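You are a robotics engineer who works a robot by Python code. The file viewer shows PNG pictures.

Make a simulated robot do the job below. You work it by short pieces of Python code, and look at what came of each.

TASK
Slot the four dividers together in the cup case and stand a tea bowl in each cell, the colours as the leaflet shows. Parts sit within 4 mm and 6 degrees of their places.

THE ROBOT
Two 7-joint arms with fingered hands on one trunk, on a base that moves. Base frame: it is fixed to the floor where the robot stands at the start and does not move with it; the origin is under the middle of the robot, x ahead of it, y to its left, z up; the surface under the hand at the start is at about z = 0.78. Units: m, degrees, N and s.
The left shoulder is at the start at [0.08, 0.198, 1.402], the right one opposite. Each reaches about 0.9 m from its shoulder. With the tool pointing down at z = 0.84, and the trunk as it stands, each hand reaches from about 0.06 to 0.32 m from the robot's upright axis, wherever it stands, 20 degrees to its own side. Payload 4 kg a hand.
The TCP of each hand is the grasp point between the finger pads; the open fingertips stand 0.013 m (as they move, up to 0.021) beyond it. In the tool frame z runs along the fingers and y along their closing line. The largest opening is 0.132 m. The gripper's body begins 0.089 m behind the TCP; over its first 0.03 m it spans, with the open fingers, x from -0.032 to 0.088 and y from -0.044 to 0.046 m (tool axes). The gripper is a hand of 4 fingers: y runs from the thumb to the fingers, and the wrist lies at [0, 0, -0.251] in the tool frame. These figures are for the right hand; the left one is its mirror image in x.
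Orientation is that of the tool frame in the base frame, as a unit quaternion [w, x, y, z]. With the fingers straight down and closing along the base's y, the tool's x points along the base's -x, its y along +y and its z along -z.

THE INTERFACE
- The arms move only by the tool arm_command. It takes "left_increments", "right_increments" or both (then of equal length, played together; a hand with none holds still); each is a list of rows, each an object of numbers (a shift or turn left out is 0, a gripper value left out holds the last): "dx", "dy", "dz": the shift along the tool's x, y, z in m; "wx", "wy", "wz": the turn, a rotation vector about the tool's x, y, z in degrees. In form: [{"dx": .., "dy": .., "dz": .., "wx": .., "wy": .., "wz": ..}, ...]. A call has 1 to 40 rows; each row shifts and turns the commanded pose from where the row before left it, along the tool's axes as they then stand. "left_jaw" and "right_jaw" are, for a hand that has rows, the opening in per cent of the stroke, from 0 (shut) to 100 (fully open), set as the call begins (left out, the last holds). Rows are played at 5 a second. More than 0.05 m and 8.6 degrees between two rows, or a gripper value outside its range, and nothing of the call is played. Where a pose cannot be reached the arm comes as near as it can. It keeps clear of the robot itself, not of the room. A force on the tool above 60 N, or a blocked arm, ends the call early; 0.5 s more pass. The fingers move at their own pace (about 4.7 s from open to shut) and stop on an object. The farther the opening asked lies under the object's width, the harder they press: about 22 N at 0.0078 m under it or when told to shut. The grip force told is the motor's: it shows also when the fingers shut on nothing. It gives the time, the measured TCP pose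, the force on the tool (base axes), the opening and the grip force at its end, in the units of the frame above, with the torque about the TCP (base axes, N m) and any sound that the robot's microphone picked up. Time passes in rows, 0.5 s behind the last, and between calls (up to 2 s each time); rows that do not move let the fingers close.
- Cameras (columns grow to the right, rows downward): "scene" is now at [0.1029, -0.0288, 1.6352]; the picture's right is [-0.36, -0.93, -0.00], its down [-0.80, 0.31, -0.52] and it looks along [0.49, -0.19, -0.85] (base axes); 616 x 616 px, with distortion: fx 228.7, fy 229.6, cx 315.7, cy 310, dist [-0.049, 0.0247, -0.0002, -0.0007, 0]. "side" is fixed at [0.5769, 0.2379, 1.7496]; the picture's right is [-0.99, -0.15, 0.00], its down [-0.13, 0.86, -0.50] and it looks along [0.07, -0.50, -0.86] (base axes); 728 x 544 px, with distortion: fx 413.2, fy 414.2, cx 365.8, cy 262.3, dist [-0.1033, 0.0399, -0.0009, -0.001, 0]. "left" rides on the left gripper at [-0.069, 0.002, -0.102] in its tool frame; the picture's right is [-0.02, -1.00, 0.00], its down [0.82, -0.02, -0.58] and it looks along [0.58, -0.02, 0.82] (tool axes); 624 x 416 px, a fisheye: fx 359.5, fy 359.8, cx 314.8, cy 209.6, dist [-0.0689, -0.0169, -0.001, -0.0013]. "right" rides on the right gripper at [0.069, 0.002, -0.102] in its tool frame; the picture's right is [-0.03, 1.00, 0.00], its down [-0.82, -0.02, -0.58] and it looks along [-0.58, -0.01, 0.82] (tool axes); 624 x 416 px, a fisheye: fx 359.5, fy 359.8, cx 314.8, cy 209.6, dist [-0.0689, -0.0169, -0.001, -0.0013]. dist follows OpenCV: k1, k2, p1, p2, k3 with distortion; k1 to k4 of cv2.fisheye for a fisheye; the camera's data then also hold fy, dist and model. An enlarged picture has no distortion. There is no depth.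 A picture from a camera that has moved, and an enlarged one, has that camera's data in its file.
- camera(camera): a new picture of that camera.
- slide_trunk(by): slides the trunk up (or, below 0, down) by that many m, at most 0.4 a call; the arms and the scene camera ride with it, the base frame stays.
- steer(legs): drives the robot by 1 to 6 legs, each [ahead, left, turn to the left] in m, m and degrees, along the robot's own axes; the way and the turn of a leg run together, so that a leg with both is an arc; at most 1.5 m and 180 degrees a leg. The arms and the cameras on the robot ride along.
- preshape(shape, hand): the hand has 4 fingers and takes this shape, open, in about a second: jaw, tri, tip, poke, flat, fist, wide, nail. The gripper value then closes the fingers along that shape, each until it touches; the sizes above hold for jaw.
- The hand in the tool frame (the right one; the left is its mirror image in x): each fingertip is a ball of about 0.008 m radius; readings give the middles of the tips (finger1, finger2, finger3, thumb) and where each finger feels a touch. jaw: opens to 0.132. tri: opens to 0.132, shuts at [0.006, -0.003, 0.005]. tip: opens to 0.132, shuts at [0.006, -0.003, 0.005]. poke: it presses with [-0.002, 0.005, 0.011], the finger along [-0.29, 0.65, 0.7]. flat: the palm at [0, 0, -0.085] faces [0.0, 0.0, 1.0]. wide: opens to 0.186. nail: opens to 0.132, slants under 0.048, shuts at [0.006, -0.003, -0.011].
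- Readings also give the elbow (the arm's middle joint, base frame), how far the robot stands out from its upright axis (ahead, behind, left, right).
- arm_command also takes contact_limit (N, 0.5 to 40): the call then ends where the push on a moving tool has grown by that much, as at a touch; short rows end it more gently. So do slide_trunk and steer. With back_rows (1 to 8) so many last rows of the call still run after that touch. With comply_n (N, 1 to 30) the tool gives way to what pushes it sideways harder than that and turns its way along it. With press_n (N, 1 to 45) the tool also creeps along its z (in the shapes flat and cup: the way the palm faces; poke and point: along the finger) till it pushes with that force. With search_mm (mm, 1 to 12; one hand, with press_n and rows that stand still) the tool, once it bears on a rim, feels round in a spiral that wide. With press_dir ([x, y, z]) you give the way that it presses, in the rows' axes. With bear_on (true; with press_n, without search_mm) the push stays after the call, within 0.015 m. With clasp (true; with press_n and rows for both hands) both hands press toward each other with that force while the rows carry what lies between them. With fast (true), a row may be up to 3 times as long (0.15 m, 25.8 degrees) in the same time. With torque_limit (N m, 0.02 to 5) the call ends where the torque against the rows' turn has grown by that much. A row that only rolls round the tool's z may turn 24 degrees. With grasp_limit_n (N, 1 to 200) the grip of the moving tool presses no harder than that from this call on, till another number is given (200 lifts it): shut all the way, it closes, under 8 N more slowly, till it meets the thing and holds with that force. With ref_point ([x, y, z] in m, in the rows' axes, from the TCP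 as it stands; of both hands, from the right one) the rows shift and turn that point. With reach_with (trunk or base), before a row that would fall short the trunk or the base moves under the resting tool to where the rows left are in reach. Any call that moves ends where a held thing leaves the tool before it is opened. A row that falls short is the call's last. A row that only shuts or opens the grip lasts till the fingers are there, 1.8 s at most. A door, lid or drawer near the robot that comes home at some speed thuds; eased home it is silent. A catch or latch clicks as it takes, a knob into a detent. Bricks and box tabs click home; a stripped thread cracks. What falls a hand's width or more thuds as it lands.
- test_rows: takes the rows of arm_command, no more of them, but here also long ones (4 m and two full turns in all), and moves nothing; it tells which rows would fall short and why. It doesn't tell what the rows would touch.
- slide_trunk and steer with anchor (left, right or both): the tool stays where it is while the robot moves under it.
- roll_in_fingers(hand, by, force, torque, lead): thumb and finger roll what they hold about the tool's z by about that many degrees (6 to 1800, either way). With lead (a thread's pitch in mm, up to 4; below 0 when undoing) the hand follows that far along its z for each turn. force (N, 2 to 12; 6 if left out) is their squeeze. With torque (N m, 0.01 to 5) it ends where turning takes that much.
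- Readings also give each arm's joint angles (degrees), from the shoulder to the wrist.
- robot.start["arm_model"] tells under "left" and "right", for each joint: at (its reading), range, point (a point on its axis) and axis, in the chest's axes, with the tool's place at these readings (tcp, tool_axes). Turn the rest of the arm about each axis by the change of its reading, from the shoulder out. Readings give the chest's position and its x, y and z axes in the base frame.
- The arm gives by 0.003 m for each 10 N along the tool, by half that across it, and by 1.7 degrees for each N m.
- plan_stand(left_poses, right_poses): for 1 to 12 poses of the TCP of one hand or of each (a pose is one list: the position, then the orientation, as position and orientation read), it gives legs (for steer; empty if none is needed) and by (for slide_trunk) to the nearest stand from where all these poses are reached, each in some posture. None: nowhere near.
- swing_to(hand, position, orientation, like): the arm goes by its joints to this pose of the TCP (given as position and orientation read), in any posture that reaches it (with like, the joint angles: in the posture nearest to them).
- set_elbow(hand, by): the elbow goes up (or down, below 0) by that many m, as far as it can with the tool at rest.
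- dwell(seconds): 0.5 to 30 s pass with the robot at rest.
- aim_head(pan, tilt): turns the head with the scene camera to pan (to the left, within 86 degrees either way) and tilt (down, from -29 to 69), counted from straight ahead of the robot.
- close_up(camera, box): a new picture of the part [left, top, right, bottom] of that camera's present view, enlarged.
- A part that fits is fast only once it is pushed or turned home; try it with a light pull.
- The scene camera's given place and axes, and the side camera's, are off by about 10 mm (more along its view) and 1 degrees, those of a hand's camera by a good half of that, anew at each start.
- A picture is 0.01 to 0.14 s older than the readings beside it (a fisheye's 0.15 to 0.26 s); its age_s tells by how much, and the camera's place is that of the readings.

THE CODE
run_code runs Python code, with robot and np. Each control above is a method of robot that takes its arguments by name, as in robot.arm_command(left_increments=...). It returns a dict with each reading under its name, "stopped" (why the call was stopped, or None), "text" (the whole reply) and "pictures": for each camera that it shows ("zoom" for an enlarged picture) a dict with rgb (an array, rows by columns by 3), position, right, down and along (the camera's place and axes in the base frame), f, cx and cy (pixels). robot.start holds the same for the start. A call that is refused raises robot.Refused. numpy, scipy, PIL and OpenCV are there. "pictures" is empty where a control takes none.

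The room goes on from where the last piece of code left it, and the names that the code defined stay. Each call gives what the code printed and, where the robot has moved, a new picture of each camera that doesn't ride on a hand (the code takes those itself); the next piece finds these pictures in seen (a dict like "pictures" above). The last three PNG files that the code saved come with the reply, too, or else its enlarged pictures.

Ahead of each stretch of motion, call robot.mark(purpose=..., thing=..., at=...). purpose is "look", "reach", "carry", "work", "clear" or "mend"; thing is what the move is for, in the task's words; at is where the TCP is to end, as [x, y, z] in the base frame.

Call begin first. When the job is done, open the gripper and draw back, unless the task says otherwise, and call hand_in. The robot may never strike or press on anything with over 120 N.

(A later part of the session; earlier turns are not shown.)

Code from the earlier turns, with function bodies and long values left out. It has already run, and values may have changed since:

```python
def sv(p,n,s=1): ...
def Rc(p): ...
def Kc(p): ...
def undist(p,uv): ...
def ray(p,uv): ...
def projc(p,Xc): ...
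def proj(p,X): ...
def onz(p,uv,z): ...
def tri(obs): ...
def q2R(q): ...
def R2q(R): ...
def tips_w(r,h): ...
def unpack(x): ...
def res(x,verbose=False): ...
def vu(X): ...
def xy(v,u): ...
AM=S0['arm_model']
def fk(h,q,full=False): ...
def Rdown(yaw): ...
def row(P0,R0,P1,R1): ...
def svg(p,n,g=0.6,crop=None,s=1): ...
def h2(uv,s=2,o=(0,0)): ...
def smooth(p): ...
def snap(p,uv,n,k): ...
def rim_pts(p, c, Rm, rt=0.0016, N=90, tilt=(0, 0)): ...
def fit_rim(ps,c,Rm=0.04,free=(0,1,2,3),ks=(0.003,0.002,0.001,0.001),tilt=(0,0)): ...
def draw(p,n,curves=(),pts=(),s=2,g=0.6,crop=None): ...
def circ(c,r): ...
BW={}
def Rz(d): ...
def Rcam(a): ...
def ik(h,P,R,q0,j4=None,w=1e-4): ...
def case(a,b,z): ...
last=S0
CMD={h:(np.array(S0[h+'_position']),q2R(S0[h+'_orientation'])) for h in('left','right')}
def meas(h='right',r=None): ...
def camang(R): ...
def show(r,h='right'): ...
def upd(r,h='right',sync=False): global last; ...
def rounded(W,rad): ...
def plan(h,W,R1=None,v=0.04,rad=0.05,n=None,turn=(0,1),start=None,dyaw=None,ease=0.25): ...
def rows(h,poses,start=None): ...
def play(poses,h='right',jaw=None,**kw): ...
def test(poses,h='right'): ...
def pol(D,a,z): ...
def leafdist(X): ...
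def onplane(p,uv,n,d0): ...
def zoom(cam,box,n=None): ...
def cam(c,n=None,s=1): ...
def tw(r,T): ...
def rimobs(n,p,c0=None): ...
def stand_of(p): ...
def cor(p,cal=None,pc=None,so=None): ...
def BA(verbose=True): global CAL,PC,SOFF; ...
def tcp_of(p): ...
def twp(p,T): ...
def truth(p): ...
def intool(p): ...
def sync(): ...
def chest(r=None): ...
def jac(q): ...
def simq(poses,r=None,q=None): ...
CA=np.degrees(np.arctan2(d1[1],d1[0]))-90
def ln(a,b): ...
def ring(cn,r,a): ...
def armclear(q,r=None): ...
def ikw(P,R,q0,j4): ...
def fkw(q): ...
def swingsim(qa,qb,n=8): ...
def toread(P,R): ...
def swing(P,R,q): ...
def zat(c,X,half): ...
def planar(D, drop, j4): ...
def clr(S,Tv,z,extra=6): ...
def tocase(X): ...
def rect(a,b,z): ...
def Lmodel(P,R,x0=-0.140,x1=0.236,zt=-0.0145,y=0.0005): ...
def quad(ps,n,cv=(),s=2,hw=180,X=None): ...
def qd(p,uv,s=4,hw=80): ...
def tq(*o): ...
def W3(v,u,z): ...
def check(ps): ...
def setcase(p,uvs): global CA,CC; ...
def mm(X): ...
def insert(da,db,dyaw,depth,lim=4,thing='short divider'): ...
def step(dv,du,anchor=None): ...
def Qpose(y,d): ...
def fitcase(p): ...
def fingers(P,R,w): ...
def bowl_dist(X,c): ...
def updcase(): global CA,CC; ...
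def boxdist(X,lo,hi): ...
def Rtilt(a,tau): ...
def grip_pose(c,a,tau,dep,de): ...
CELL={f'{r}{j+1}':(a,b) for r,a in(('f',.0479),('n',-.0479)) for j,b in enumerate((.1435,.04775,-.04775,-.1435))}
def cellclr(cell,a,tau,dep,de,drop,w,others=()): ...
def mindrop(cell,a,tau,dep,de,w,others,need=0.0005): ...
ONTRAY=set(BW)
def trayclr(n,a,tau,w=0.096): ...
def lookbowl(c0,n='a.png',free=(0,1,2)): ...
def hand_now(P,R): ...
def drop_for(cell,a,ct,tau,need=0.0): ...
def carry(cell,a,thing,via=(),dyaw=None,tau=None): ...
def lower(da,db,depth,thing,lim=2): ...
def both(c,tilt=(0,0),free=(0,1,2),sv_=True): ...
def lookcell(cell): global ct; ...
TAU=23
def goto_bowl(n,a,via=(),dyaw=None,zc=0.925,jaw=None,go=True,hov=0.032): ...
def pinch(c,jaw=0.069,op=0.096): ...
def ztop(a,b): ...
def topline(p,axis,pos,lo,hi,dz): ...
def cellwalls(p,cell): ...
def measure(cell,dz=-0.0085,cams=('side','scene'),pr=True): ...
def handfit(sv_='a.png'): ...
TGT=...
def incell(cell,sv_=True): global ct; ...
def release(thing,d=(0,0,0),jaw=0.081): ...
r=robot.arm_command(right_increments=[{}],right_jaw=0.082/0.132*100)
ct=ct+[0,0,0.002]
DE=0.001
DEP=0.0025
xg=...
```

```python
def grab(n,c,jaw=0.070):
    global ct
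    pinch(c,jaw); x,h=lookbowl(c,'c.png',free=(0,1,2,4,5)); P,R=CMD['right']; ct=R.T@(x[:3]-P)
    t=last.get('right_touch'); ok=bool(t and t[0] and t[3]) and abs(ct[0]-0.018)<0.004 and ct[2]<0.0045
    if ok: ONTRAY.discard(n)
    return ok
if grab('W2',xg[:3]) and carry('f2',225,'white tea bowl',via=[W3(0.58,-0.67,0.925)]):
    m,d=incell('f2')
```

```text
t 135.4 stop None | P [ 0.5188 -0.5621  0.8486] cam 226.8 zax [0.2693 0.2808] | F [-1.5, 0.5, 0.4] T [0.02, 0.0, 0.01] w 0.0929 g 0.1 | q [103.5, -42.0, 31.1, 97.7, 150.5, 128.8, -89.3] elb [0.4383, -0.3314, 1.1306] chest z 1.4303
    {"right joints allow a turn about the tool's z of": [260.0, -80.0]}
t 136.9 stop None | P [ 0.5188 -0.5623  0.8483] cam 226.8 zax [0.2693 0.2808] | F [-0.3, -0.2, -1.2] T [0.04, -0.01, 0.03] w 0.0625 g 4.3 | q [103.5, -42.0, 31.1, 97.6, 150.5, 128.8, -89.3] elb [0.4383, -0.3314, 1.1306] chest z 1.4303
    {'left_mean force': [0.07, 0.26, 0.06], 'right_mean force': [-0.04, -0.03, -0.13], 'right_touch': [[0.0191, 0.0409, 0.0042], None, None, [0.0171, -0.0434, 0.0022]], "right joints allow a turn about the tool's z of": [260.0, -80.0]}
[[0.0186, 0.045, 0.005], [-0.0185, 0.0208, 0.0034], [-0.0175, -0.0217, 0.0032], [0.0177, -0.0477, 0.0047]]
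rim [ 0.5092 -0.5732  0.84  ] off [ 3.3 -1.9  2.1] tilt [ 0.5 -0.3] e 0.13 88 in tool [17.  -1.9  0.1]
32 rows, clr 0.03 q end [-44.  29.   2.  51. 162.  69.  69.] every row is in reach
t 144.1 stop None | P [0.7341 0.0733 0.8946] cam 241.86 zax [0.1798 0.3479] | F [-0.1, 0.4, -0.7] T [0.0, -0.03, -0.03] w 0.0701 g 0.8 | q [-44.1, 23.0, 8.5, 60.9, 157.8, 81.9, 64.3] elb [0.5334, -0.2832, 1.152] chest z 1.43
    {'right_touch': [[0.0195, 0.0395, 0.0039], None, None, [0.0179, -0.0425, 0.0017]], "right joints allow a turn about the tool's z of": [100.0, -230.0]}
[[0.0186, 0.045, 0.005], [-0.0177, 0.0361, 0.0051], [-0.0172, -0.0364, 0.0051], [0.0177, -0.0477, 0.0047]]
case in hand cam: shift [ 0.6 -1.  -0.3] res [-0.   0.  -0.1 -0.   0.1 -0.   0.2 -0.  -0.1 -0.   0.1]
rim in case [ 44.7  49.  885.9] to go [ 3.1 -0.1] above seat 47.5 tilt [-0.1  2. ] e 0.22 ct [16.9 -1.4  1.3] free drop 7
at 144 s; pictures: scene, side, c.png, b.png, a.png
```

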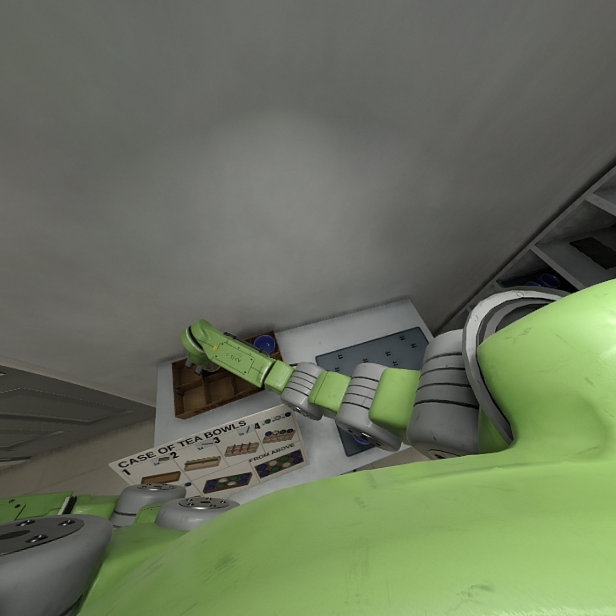

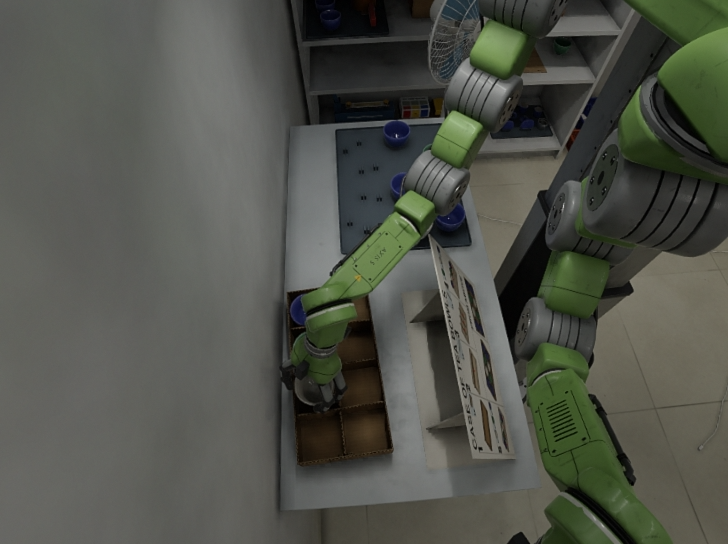

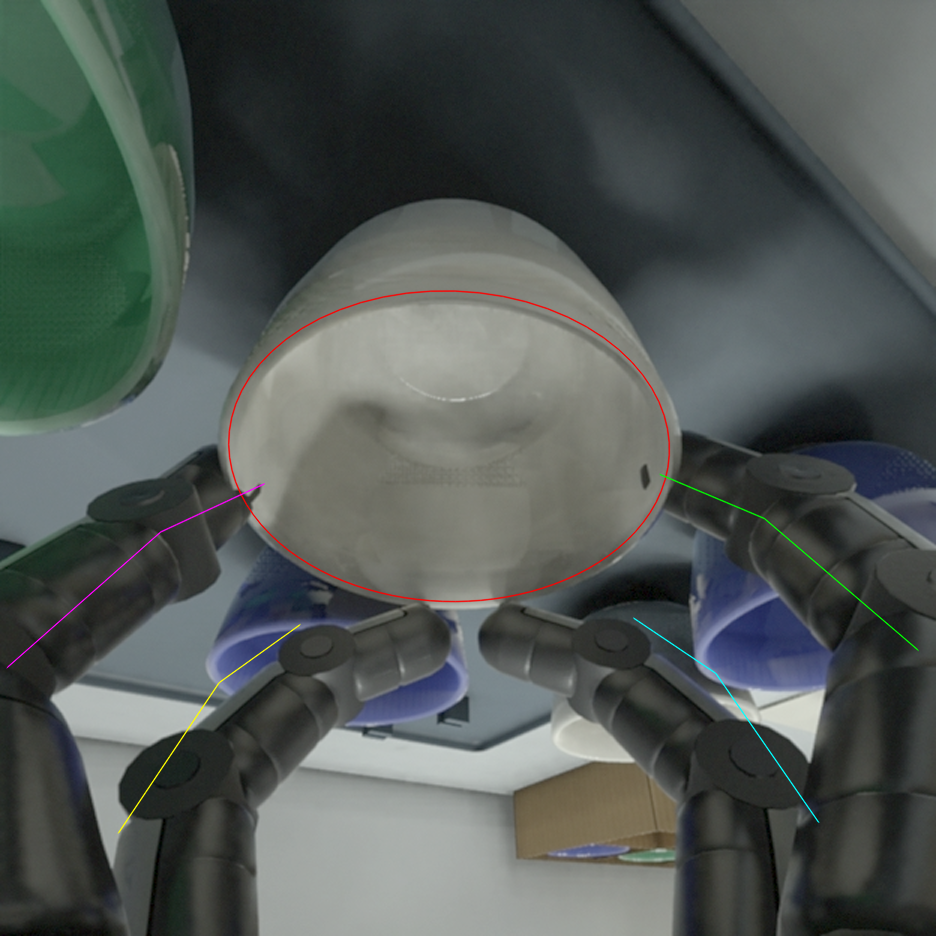

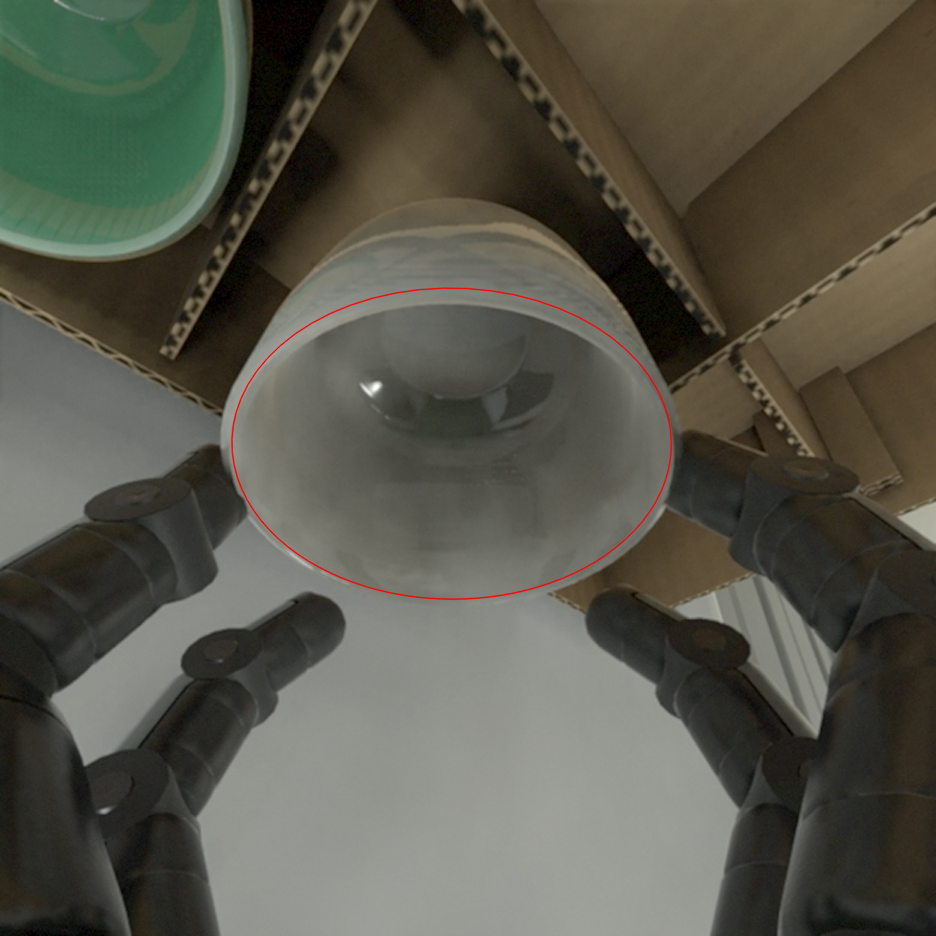

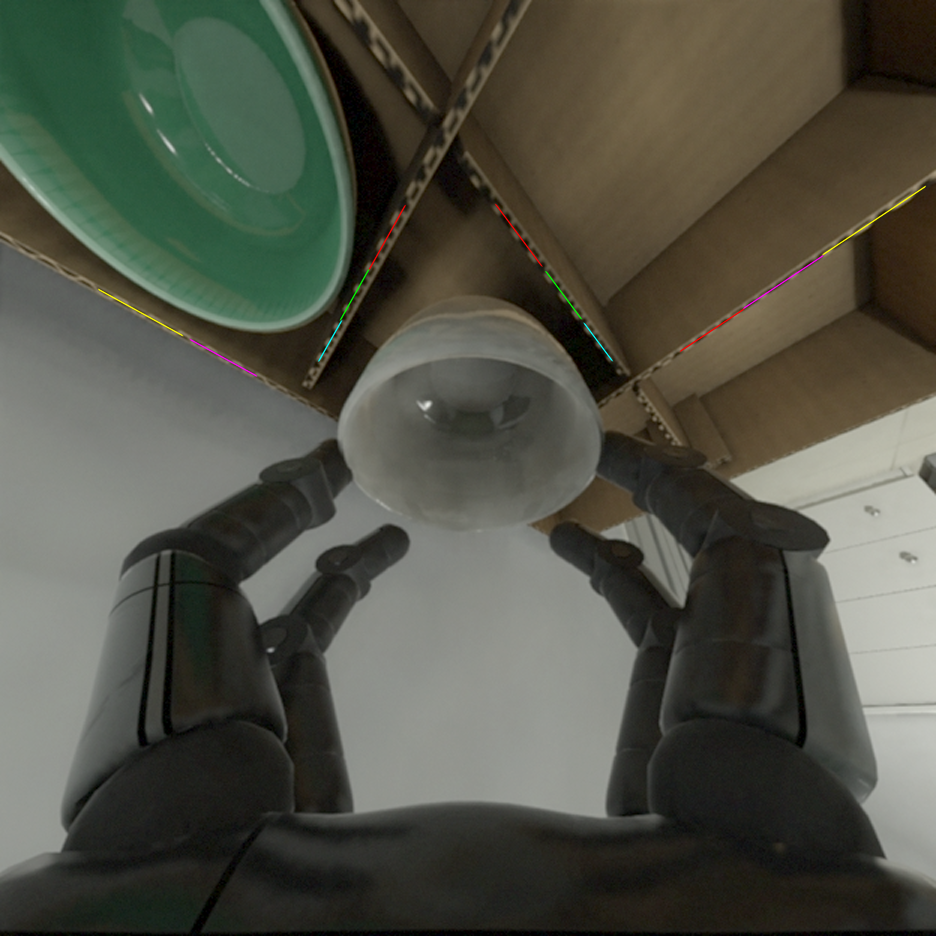

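```python
def incell(cell,sv_=True):
    global ct
    sync(); P,R=CMD['right']; h=zoom('right',[110,0,520,330]); x,e,k=fit_rim([h],P+R@ct,0.0405,free=(0,1,2,4,5),ks=(0.004,0.003,0.0015,0.001,0.001)); ct=R.T@(x[:3]-P)
    if sv_: draw(h,'b.png',[circ(x[:3],0.0405)],s=1.2)
    sh=handfit(); m=np.array(mm(x[:3])[0])-sh; f=np.array(mm(P+R@[0.0173,0.2*ct[1],0.005])[0])-sh; d=np.array(TGT[cell])-f[:2]
    print('rim in case',m.round(1),'rim off',(m[:2]-TGT[cell]).round(1),'pinch',f.round(1),'to go',d.round(1),'above seat',round(m[2]-839,1),'tilt',np.degrees(x[4:]).round(1),'e',round(e,2),'ct',(ct*1000).round(1),'free drop',drop_for(cell,camang(R)-CA,ct,TAU)); return m,np.r_[d,f[2]]/1000
m,d=incell('f2')
lower(d[0],d[1],d[2]-0.8405,'white tea bowl'); m,d=incell('f2')
```

```text
case in hand cam: shift [ 0.6 -1.  -0.3] res [-0.   0.  -0.1 -0.   0.1 -0.   0.2 -0.1 -0.1 -0.   0.1]
rim in case [ 44.7  49.  885.9] rim off [-3.1  0.1] pinch [ 44.6  50.6 882.4] to go [ 3.2 -1.7] above seat 46.9 tilt [-0.1  2. ] e 0.21 ct [16.9 -1.4  1.3] free drop 7
10 rows, clr 0.031 q end [-44.  28.   3.  53. 162.  71.  67.] every row is in reach
t 146.9 stop stopped in row 10 (right hand): the force on the tool changed by as much as was asked; the commanded pose now lies on the row's line, as far along as the tool got | P [0.7376 0.0731 0.854 ] cam 241.88 zax [0.1815 0.3488] | F [0.0, -0.6, -0.8] T [0.04, -0.07, -0.01] w 0.0703 g 1.1 | q [-43.8, 26.8, 3.7, 53.8, 161.5, 71.7, 67.3] elb [0.5389, -0.2782, 1.1526] chest z 1.43
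    {'right_touch': [[0.019, 0.0395, 0.0033], None, [-0.0138, -0.0372, 0.0139], [0.0171, -0.0422, 0.0025]], "right joints allow a turn about the tool's z of": [100.0, -240.0], 'stopped in row 10 (right hand)': "the force on the tool changed by as much as was asked; the commanded pose now lies on the row's line, as far along as the tool got"}
[[0.0175, 0.0442, 0.0067], [-0.0177, 0.0361, 0.0051], [-0.0172, -0.0364, 0.0051], [0.0177, -0.0477, 0.0047]]
case in hand cam: shift [ 1.7 -0.6 -1.1] res [-0.1 -0.   0.1  0.1 -0.1]
rim in case [ 47.3  46.7 846.5] rim off [-0.5 -2.2] pinch [ 47.1  48.2 842.5] to go [0.7 0.7] above seat 7.5 tilt [0.2 0.5] e 0.05 ct [16.6 -1.6  1. ] free drop 7
at 147 s; pictures: scene, side, b.png, a.png
```

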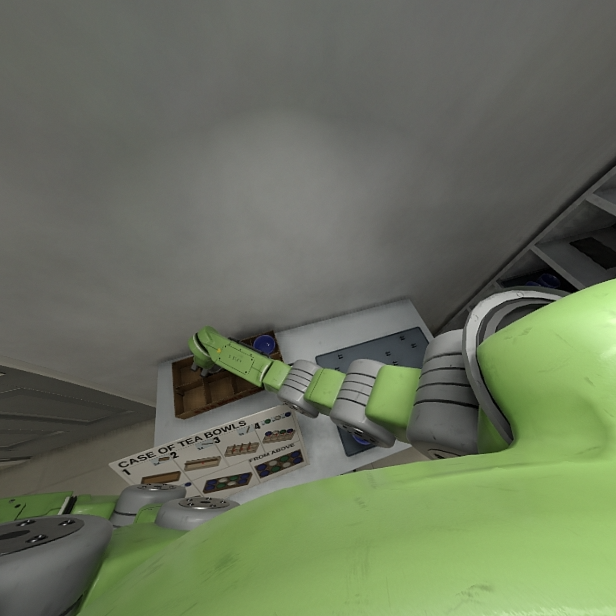

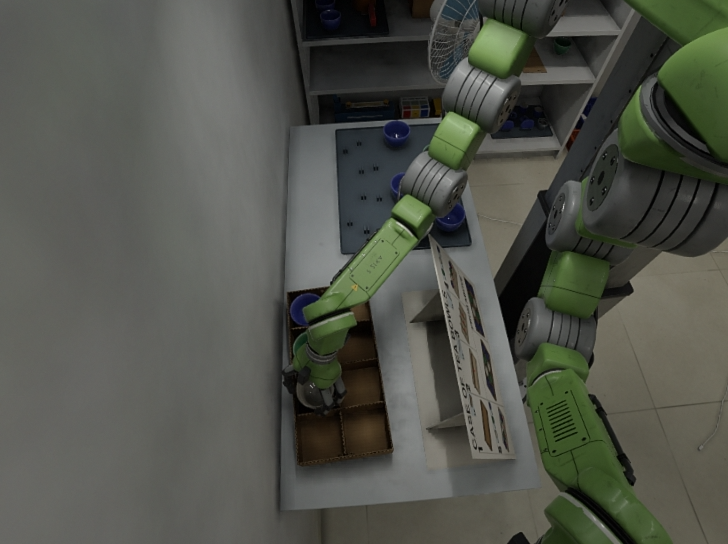

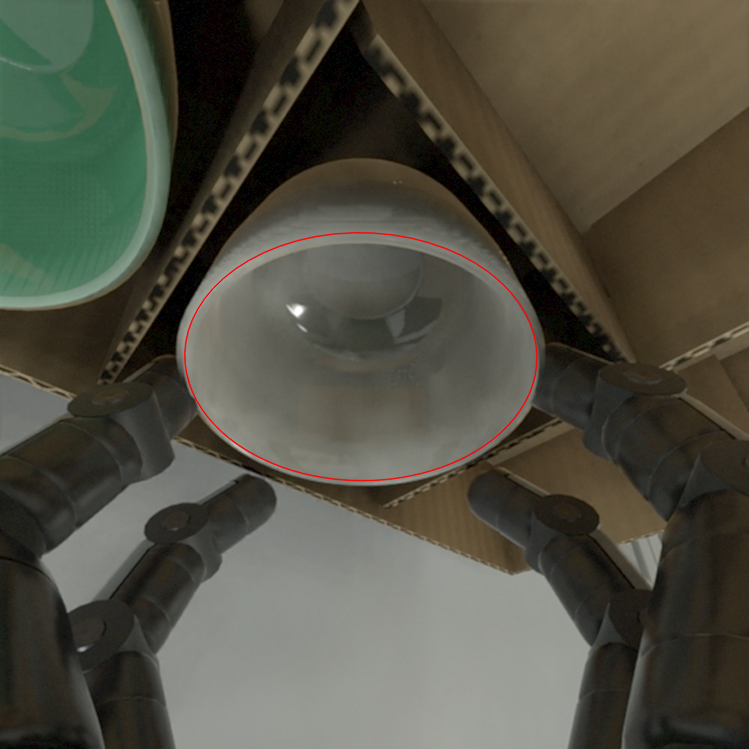

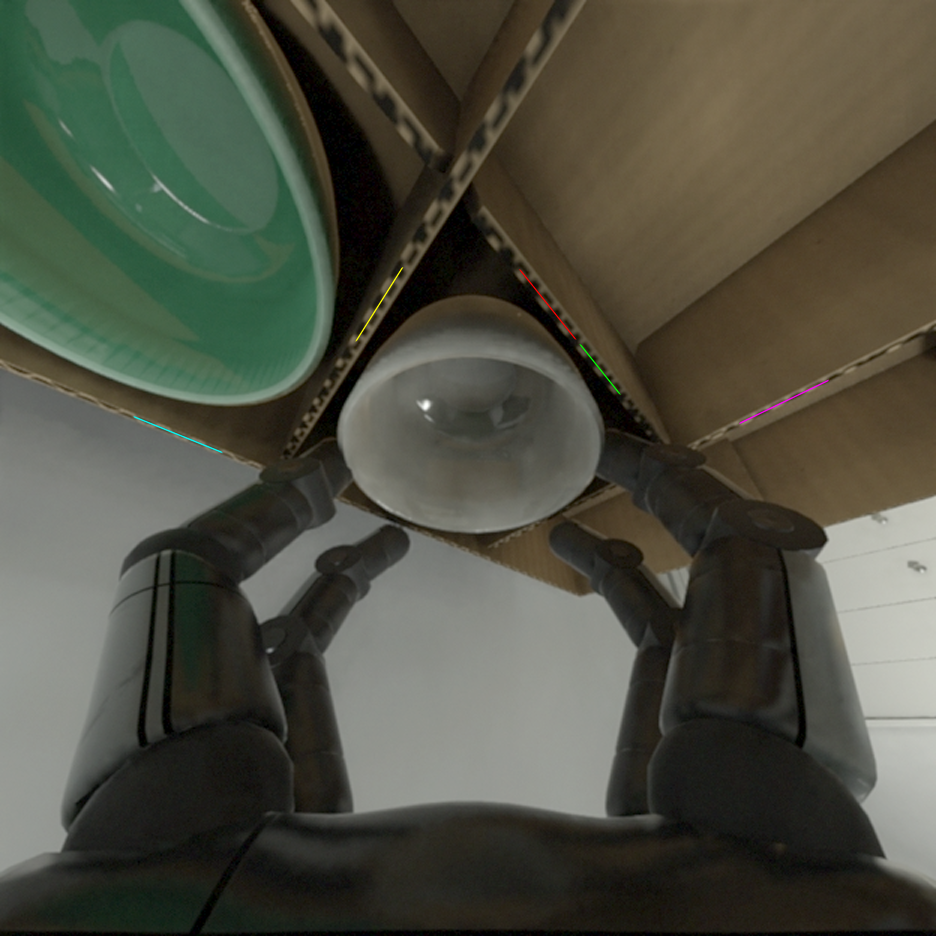

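```python
def release(thing,d=(0,0,0),jaw=0.082):
    P,R=CMD['right']; robot.mark(purpose='clear',thing=thing,at=np.r_[P[:2],0.9].tolist()); d=np.array(d,float)
    r=play([(P+Rz(CA)@(d*k),R) for k in ([1,1,0],[1,1,0],[1,1,.6],[1,1,1])],jaw=jaw); print(r['right_fingertips'])
release('white tea bowl',(0.0002,0.0007,-0.0012)); ct=np.array([0.0175,0,0.007]); m,d=incell('f2')
```

```text
t 149.0 stop None | P [0.739  0.0726 0.8511] cam 241.96 zax [0.1778 0.347 ] | F [-0.1, -0.2, 0.3] T [0.0, 0.03, 0.0] w 0.0819 g 0.1 | q [-43.7, 27.2, 3.4, 53.2, 161.8, 71.4, 67.3] elb [0.5379, -0.2734, 1.1546] chest z 1.43
    {'right_touch': [None, None, None, [0.0177, -0.0414, 0.0056]], "right joints allow a turn about the tool's z of": [100.0, -240.0]}
[[0.0185, 0.0485, 0.0064], [-0.0187, 0.0479, 0.0046], [-0.0178, -0.0484, 0.0054], [0.0182, -0.0493, 0.0051]]
case in hand cam: shift [ 2.5 -0.3 -0.9] res [-0.2 -0.2 -0.1  0.6  0.5  0.1  0.6 -0.1 -0.9]
rim in case [ 48.   48.1 839.3] rim off [ 0.2 -0.8] pinch [ 47.6  48.7 841.7] to go [0.2 0.2] above seat 0.3 tilt [-0.1  0.2] e 0.08 ct [18.4 -1.   7.1] free drop 0
at 149 s; pictures: scene, side, b.png, a.png
```

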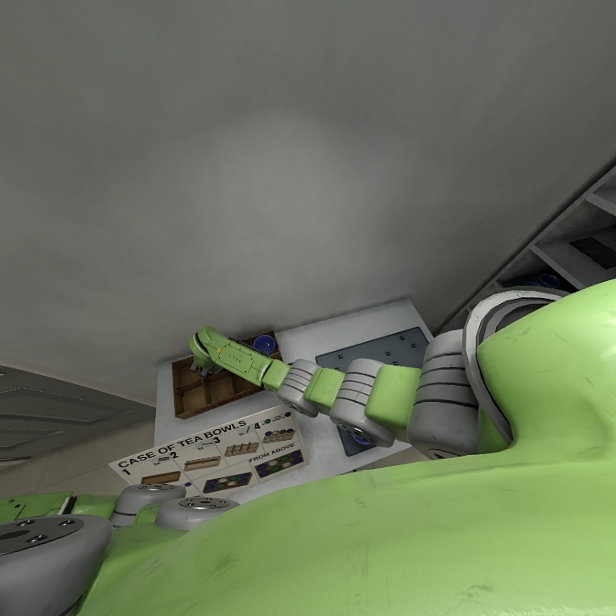

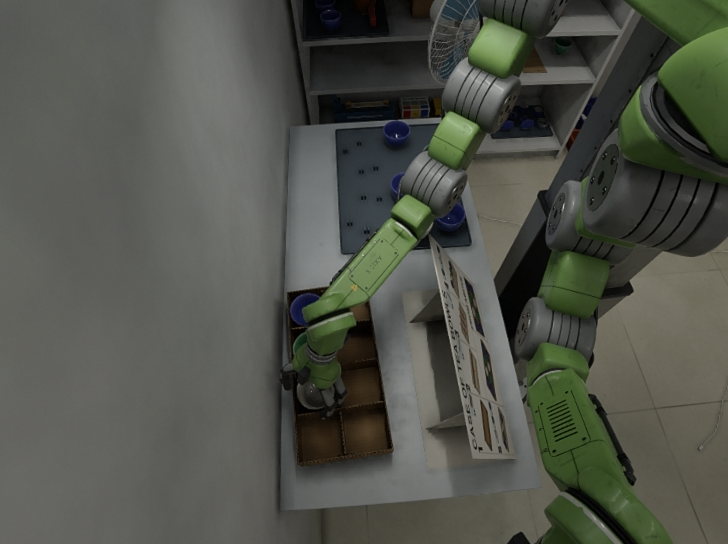

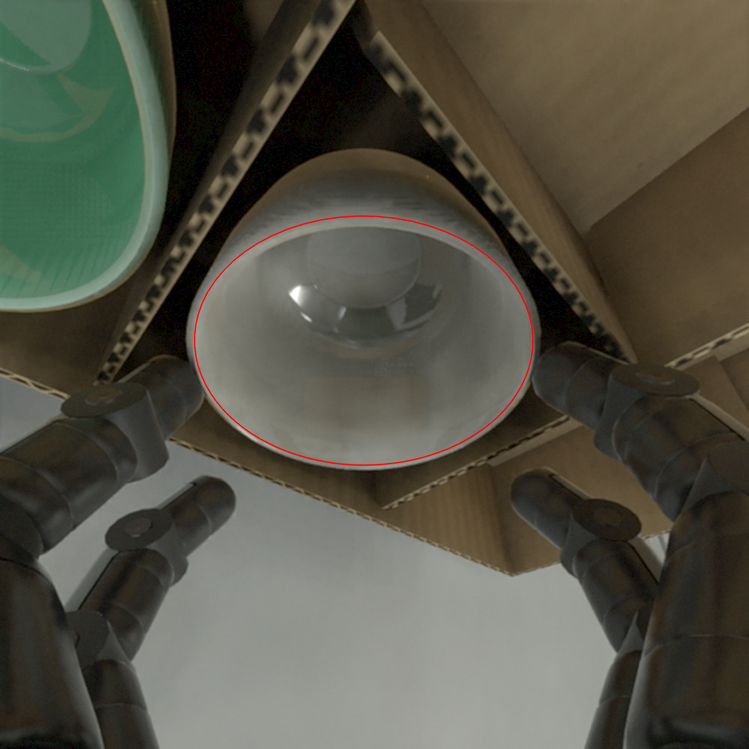

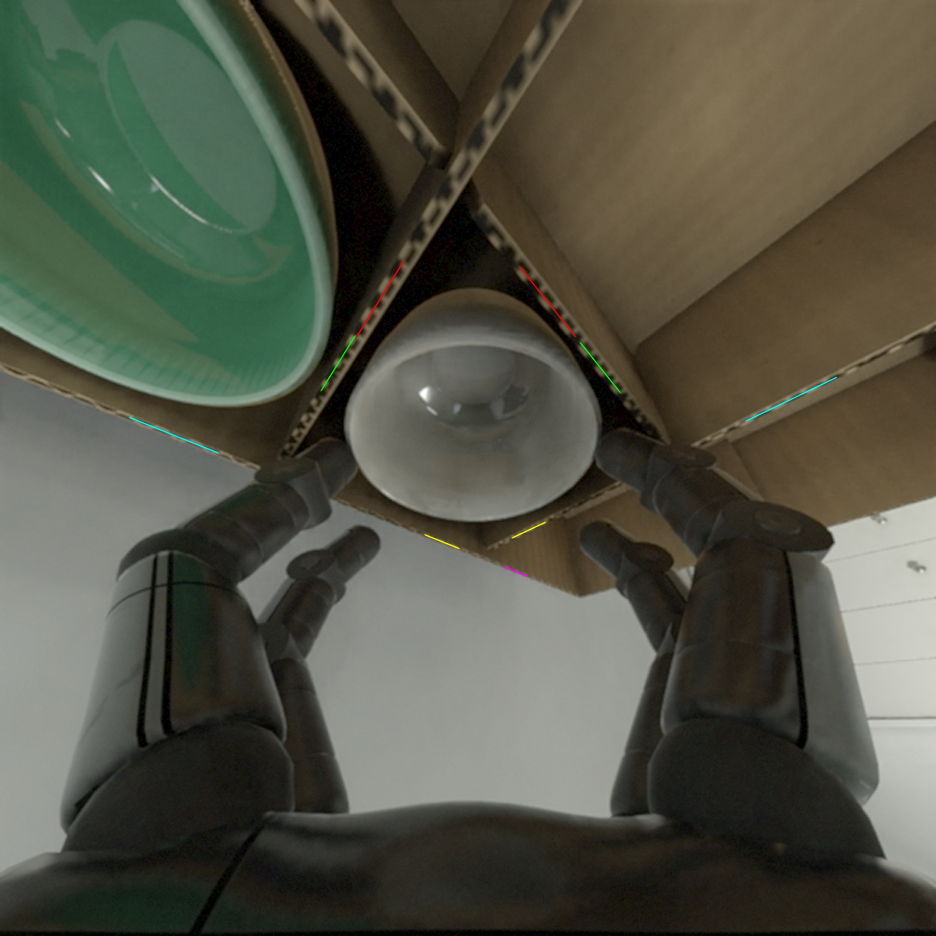

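```python
placed=['f4','f3','f2']
for c in ('n4','n3','n2','n1','f1'):
    print(c,{a:mindrop(CELL[c],a,TAU,0.003,0.001,0.083,[k for k in CELL if k!=c]) for a in(45,135,225,315)})
for n in ONTRAY: print(n,{a:int(trayclr(n,a,TAU)*1000) for a in range(0,360,10) if trayclr(n,a,TAU)>0.004})
def reach(T,RT,dyaw,via=(),du=0.0,dv=0.0):
    P,R=CMD['right']; off=np.r_[xy(dv,du),0]; N=W3(0.66,-0.55,0.93)
    ps=plan('right',[np.r_[P[:2],0.93],N],RT,n=14,dyaw=dyaw,turn=(0.3,1)); ps2=plan('right',[*[w-off for w in via],np.r_[T[:2],0.925]-off,T-off],RT,n=20,start=ps[-1],rad=0.02)
    qs=simq(ps+ps2); r=dict(last); r['chest position']=(np.array(last['chest position'])+off).tolist()
    return min(armclear(q,r) for q in qs[14:]),qs[-1].round(0).tolist(),test(ps+ps2)[:150]
for c in ('n4','n3','n2'):
    for a in (45,315,225,135):
        T,RT=grip_pose(case(*CELL[c],0.845),CA+a,TAU,DEP,DE)
        for dy in ({45:[180],315:[90],225:[0],135:[-90]}[a]): print(c,a,dy,reach(T,RT,dy,via=[W3(0.665,-0.45,0.93)]))
```

```text
n4 {45: 9, 135: 9, 225: 9, 315: 8}
n3 {45: 4, 135: 9, 225: 9, 315: 4}
n2 {45: 4, 135: 9, 225: 9, 315: 4}
n1 {45: 8, 135: 9, 225: 9, 315: 9}
f1 {45: 9, 135: 8, 225: 9, 315: 9}
Bl2 {0: 20, 10: 24, 20: 22, 30: 22, 40: 25, 50: 31, 60: 39, 70: 44, 80: 48, 90: 50, 100: 43, 110: 39, 120: 39, 130: 42, 140: 46, 150: 43, 160: 39, 170: 31, 180: 25, 190: 22, 200: 22, 210: 24, 220: 20, 230: 17, 240: 18, 250: 23, 260: 30, 270: 39, 280: 41, 290: 46, 300: 47, 310: 39, 320: 30, 330: 23, 340: 18, 350: 17}
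Bl1 {0: 33, 10: 42, 20: 50, 30: 50, 40: 43, 50: 34, 60: 25, 70: 15, 80: 6, 180: 5, 190: 12, 200: 21, 210: 22, 220: 13, 230: 5, 330: 6, 340: 15, 350: 24}
W1 {0: 5, 10: 12, 20: 21, 30: 22, 40: 13, 50: 5, 150: 6, 160: 15, 170: 17, 180: 20, 190: 24, 200: 22, 210: 22, 220: 25, 230: 31, 240: 25, 250: 15, 260: 6}
Bl4 {0: 48, 10: 42, 20: 38, 30: 38, 40: 41, 50: 45, 60: 43, 70: 43, 80: 46, 90: 50, 100: 50, 110: 50, 120: 50, 130: 50, 140: 50, 150: 50, 160: 50, 170: 50, 180: 50, 190: 50, 200: 50, 210: 49, 220: 45, 230: 42, 240: 43, 250: 44, 260: 39, 270: 38, 280: 39, 290: 44, 300: 50, 310: 50, 320: 50, 330: 50, 340: 50, 350: 50}
G2 {0: 50, 10: 50, 20: 50, 30: 49, 40: 45, 50: 42, 60: 43, 70: 44, 80: 39, 90: 38, 100: 39, 110: 44, 120: 50, 130: 46, 140: 43, 150: 44, 160: 45, 170: 40, 180: 39, 190: 40, 200: 38, 210: 38, 220: 41, 230: 45, 240: 43, 250: 43, 260: 46, 270: 50, 280: 43, 290: 39, 300: 39, 310: 42, 320: 46, 330: 43, 340: 44, 350: 47}
n4 45 180 (0.079, [-35.0, 7.0, 52.0, 14.0, 136.0, 118.0, -140.0], 'every row is in reach')
n4 315 90 (0.069, [-22.0, 2.0, 21.0, 67.0, 158.0, 123.0, -66.0], 'every row is in reach')
n4 225 0 (0.032, [-29.0, -14.0, 15.0, 94.0, 162.0, 86.0, 48.0], 'every row is in reach')
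n4 135 -90 (-0.008, [-45.0, -0.0, 11.0, 82.0, 120.0, 113.0, 141.0], 'every row is in reach')
n3 45 180 (0.097, [-44.0, 33.0, 23.0, 14.0, 142.0, 114.0, -129.0], 'every row is in reach')
n3 315 90 (0.037, [-33.0, 14.0, 13.0, 60.0, 164.0, 114.0, -50.0], 'every row is in reach')
n3 225 0 (-0.003, [-43.0, -4.0, 13.0, 84.0, 157.0, 84.0, 63.0], 'every row is in reach')
n3 135 -90 (-0.0, [-54.0, 15.0, 7.0, 67.0, 120.0, 113.0, 151.0], 'every row is in reach')
n2 45 180 (0.116, [-50.0, 60.0, -10.0, 21.0, 145.0, 114.0, -123.0], 'right hand would fall short: row 30, 31, 32, 33, 34 (row 30: the arm is stretched; short by 0.003 m and 0.0 degrees; the last pose is in reach with th')
n2 315 90 (0.05, [-42.0, 33.0, -1.0, 49.0, 164.0, 101.0, -38.0], 'right hand would fall short: row 31, 32, 33, 34 (row 31: joint 5 at its end (1 is at the shoulder); short by 0.008 m and 0.0 degrees; another posture ')
n2 225 0 (-0.004, [-52.0, 11.0, 9.0, 70.0, 155.0, 80.0, 74.0], 'every row is in reach')
n2 135 -90 (0.016, [-60.0, 40.0, -4.0, 42.0, 126.0, 102.0, 166.0], 'every row is in reach')
at 149 s; pictures: scene, side
```

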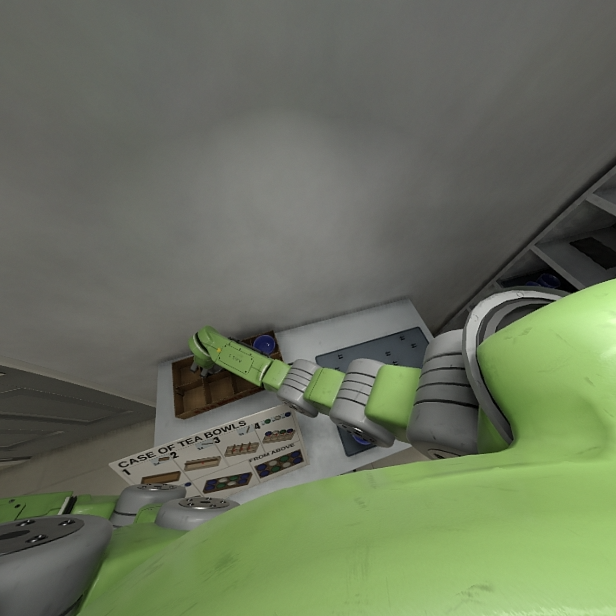

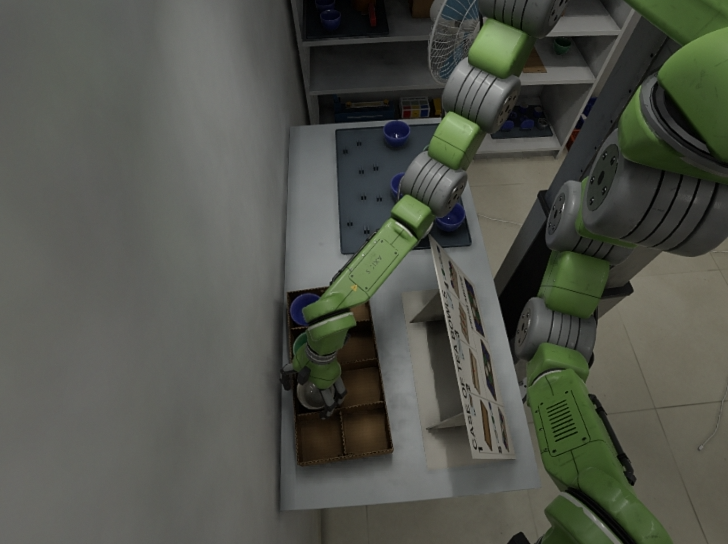

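```python
print(AM['right']['range'])
if goto_bowl('Bl4',332,via=[W3(0.66,-0.5,0.925)]):
    x,h=lookbowl(BW['Bl4']); xg=x.copy(); updcase()
    for c in('f4','f3','f2'): o=measure(c,-0.008)
```

```text
[[-107.0, 107.0], [-66.0, 124.0], [-26.0, 95.0], [2.0, 147.0], [-164.0, 164.0], [-164.0, 164.0], [-172.0, 172.0]]
25 rows, clr 0.032 q end [  67.    3.   43.   34.  127.  126. -158.] every row is in reach
t 154.9 stop None | P [ 0.6384 -0.7398  0.8819] cam 332.27 zax [-0.3461  0.1844] | F [0.3, -0.1, 0.1] T [0.0, -0.01, -0.04] w 0.0811 g 0.0 | q [66.7, -2.8, 60.2, 21.9, 127.0, 125.4, -157.1] elb [0.5393, -0.5594, 1.2034] chest z 1.4329
    {"right joints allow a turn about the tool's z of": [350.0, -20.0]}
rim [ 0.6485 -0.7477  0.8385] off [-2.1 -0.8 -3.3] tilt [0. 0.] e 0.27 90 in tool [29.6  2.4 33.1]
case moved [0.  0.1] 0.01 0.48 100
f4 side walls [   1.    96.3 -191.6  -97.5] rim [  51.  -143.5] R 40.5 off [2.3 1. ] e 0.04 90
f4 scene walls [   1.4   95.7 -190.7  -95.3] rim [  50.7 -141.7] R 40.5 off [2.1 1.3] e 0.13 90
f3 side walls [  0.7  96.  -97.5  -1.2] rim [ 49.9 -47.1] R 40.5 off [1.5 2.3] e 0.02 90
f3 scene walls [  1.3  95.6 -95.1   1.1] rim [ 49.7 -45. ] R 40.5 off [1.2 2. ] e 0.13 90
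f2 side walls [ 0.6 95.9 -1.2 96.9] rim [47.6 47.5] R 40.6 off [-0.6 -0.3] e 0.04 88
f2 scene walls [ 0.4 95.1  0.9 98.8] rim [45.3 48.2] R 42.2 off [-2.5 -1.7] e 0.36 85
at 155 s; pictures: scene, side, a.png
```

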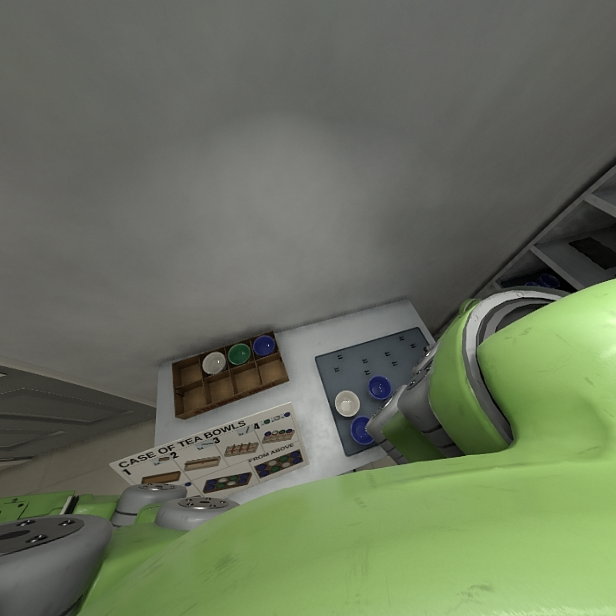

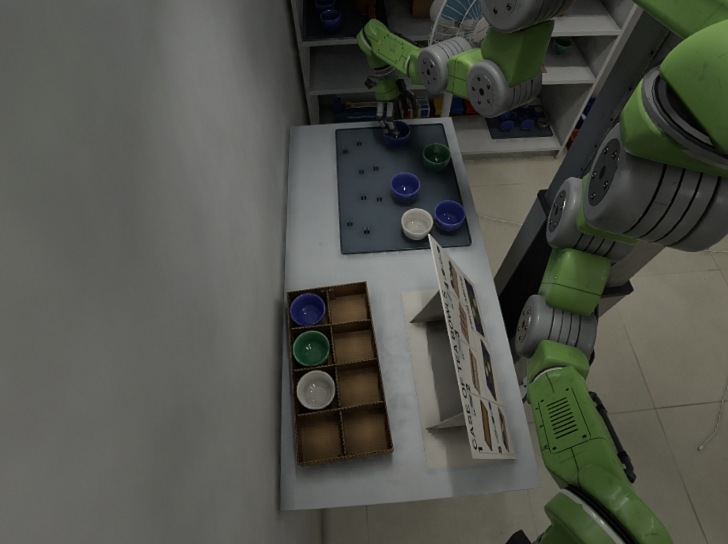

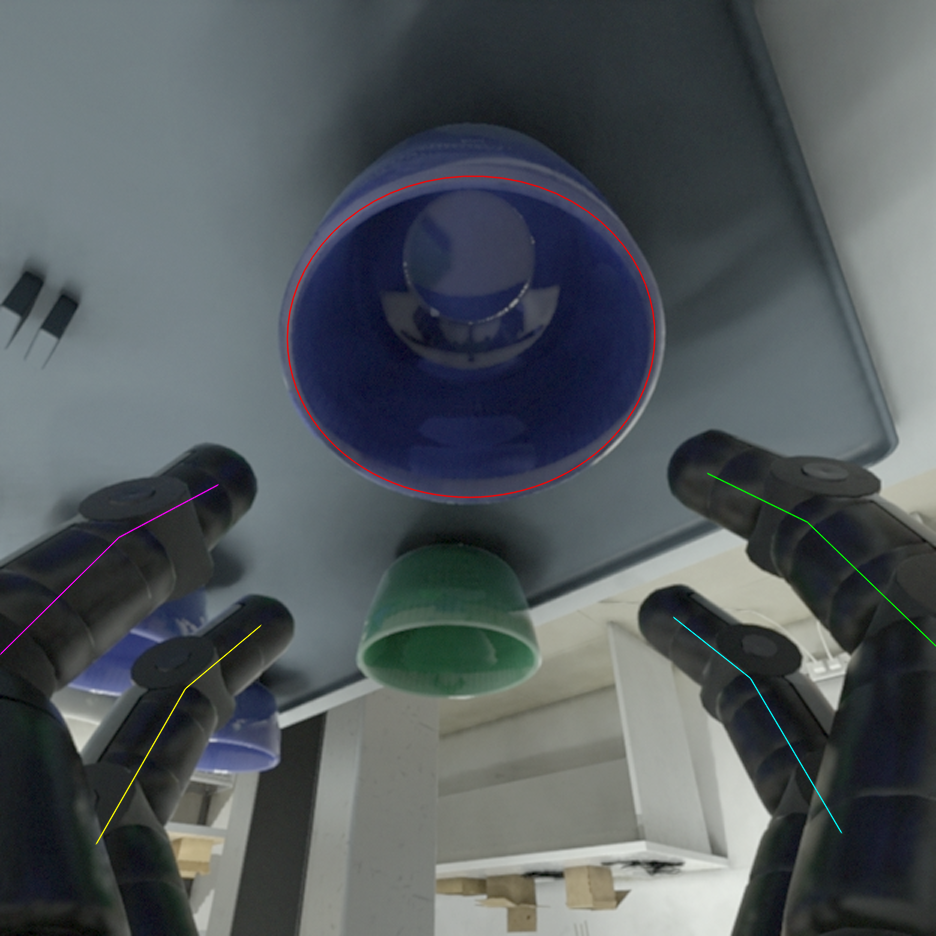

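```python
if grab('Bl4',xg[:3]+[0,0,0.0005]) and carry('n4',315,'blue tea bowl',via=[W3(0.64,-0.52,0.925)]):
    m,d=incell('n4')
```

```text
t 156.2 stop None | P [ 0.637  -0.7417  0.8488] cam 332.27 zax [-0.3461  0.1844] | F [0.6, 1.2, 0.8] T [-0.01, -0.02, 0.03] w 0.0942 g 0.0 | q [66.9, 1.3, 51.9, 22.2, 130.6, 119.3, -153.2] elb [0.5448, -0.566, 1.1949] chest z 1.4329
    {"right joints allow a turn about the tool's z of": [340.0, -20.0]}
t 157.7 stop None | P [ 0.6368 -0.7416  0.8485] cam 332.27 zax [-0.3461  0.1844] | F [-0.9, -1.1, -0.1] T [0.01, -0.01, 0.01] w 0.0638 g 2.7 | q [66.9, 1.2, 51.9, 22.2, 130.6, 119.2, -153.1] elb [0.5448, -0.566, 1.1949] chest z 1.4329
    {'left_mean force': [-0.17, -0.02, -0.16], 'right_mean force': [-0.11, -0.19, 0.14], 'right_touch': [[0.0188, 0.0395, 0.0044], None, None, [0.017, -0.0434, 0.0031]], "right joints allow a turn about the tool's z of": [340.0, -20.0]}
[[0.0182, 0.0451, 0.0046], [-0.018, 0.0258, 0.0044], [-0.0184, -0.0244, 0.0048], [0.0181, -0.0486, 0.0046]]
rim [ 0.6505 -0.746   0.8393] off [2.1 1.7 0.2] tilt [-0.3  0.4] e 0.14 90 in tool [18.3 -1.3  2.2]
27 rows, clr 0.076 q end [-22.  -5.  39.  50. 163. 115. -63.] every row is in reach
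t 164.0 stop None | P [ 0.6807 -0.1461  0.8914] cam 332.02 zax [-0.3501  0.1757] | F [-1.0, 0.2, -2.3] T [0.04, 0.04, 0.01] w 0.0705 g 0.7 | q [-21.8, -11.8, 53.2, 48.2, 158.1, 123.4, -65.8] elb [0.5249, -0.3788, 1.1612] chest z 1.4276
    {'right_touch': [[0.0191, 0.0402, 0.004], None, None, [0.0168, -0.0435, 0.003]], "right joints allow a turn about the tool's z of": [240.0, -110.0]}
[[0.018, 0.046, 0.0053], [-0.0181, 0.0365, 0.0047], [-0.0176, -0.036, 0.0052], [0.0181, -0.0486, 0.0046]]
case in hand cam: shift [0.9 0.2 1.2] res [-0.1  0.1  0.   2.4 -0.8  0.1 -0.1  0. ]
rim in case [ -50.6 -143.1  879.2] rim off [-2.6 -0.1] pinch [ -52.6 -142.6  877.3] to go [ 4.6 -0.4] above seat 40.2 tilt [-0.4  0.8] e 0.09 ct [18.2 -1.3  2.6] free drop 7
at 164 s; pictures: scene, side, c.png, b.png, a.png
```

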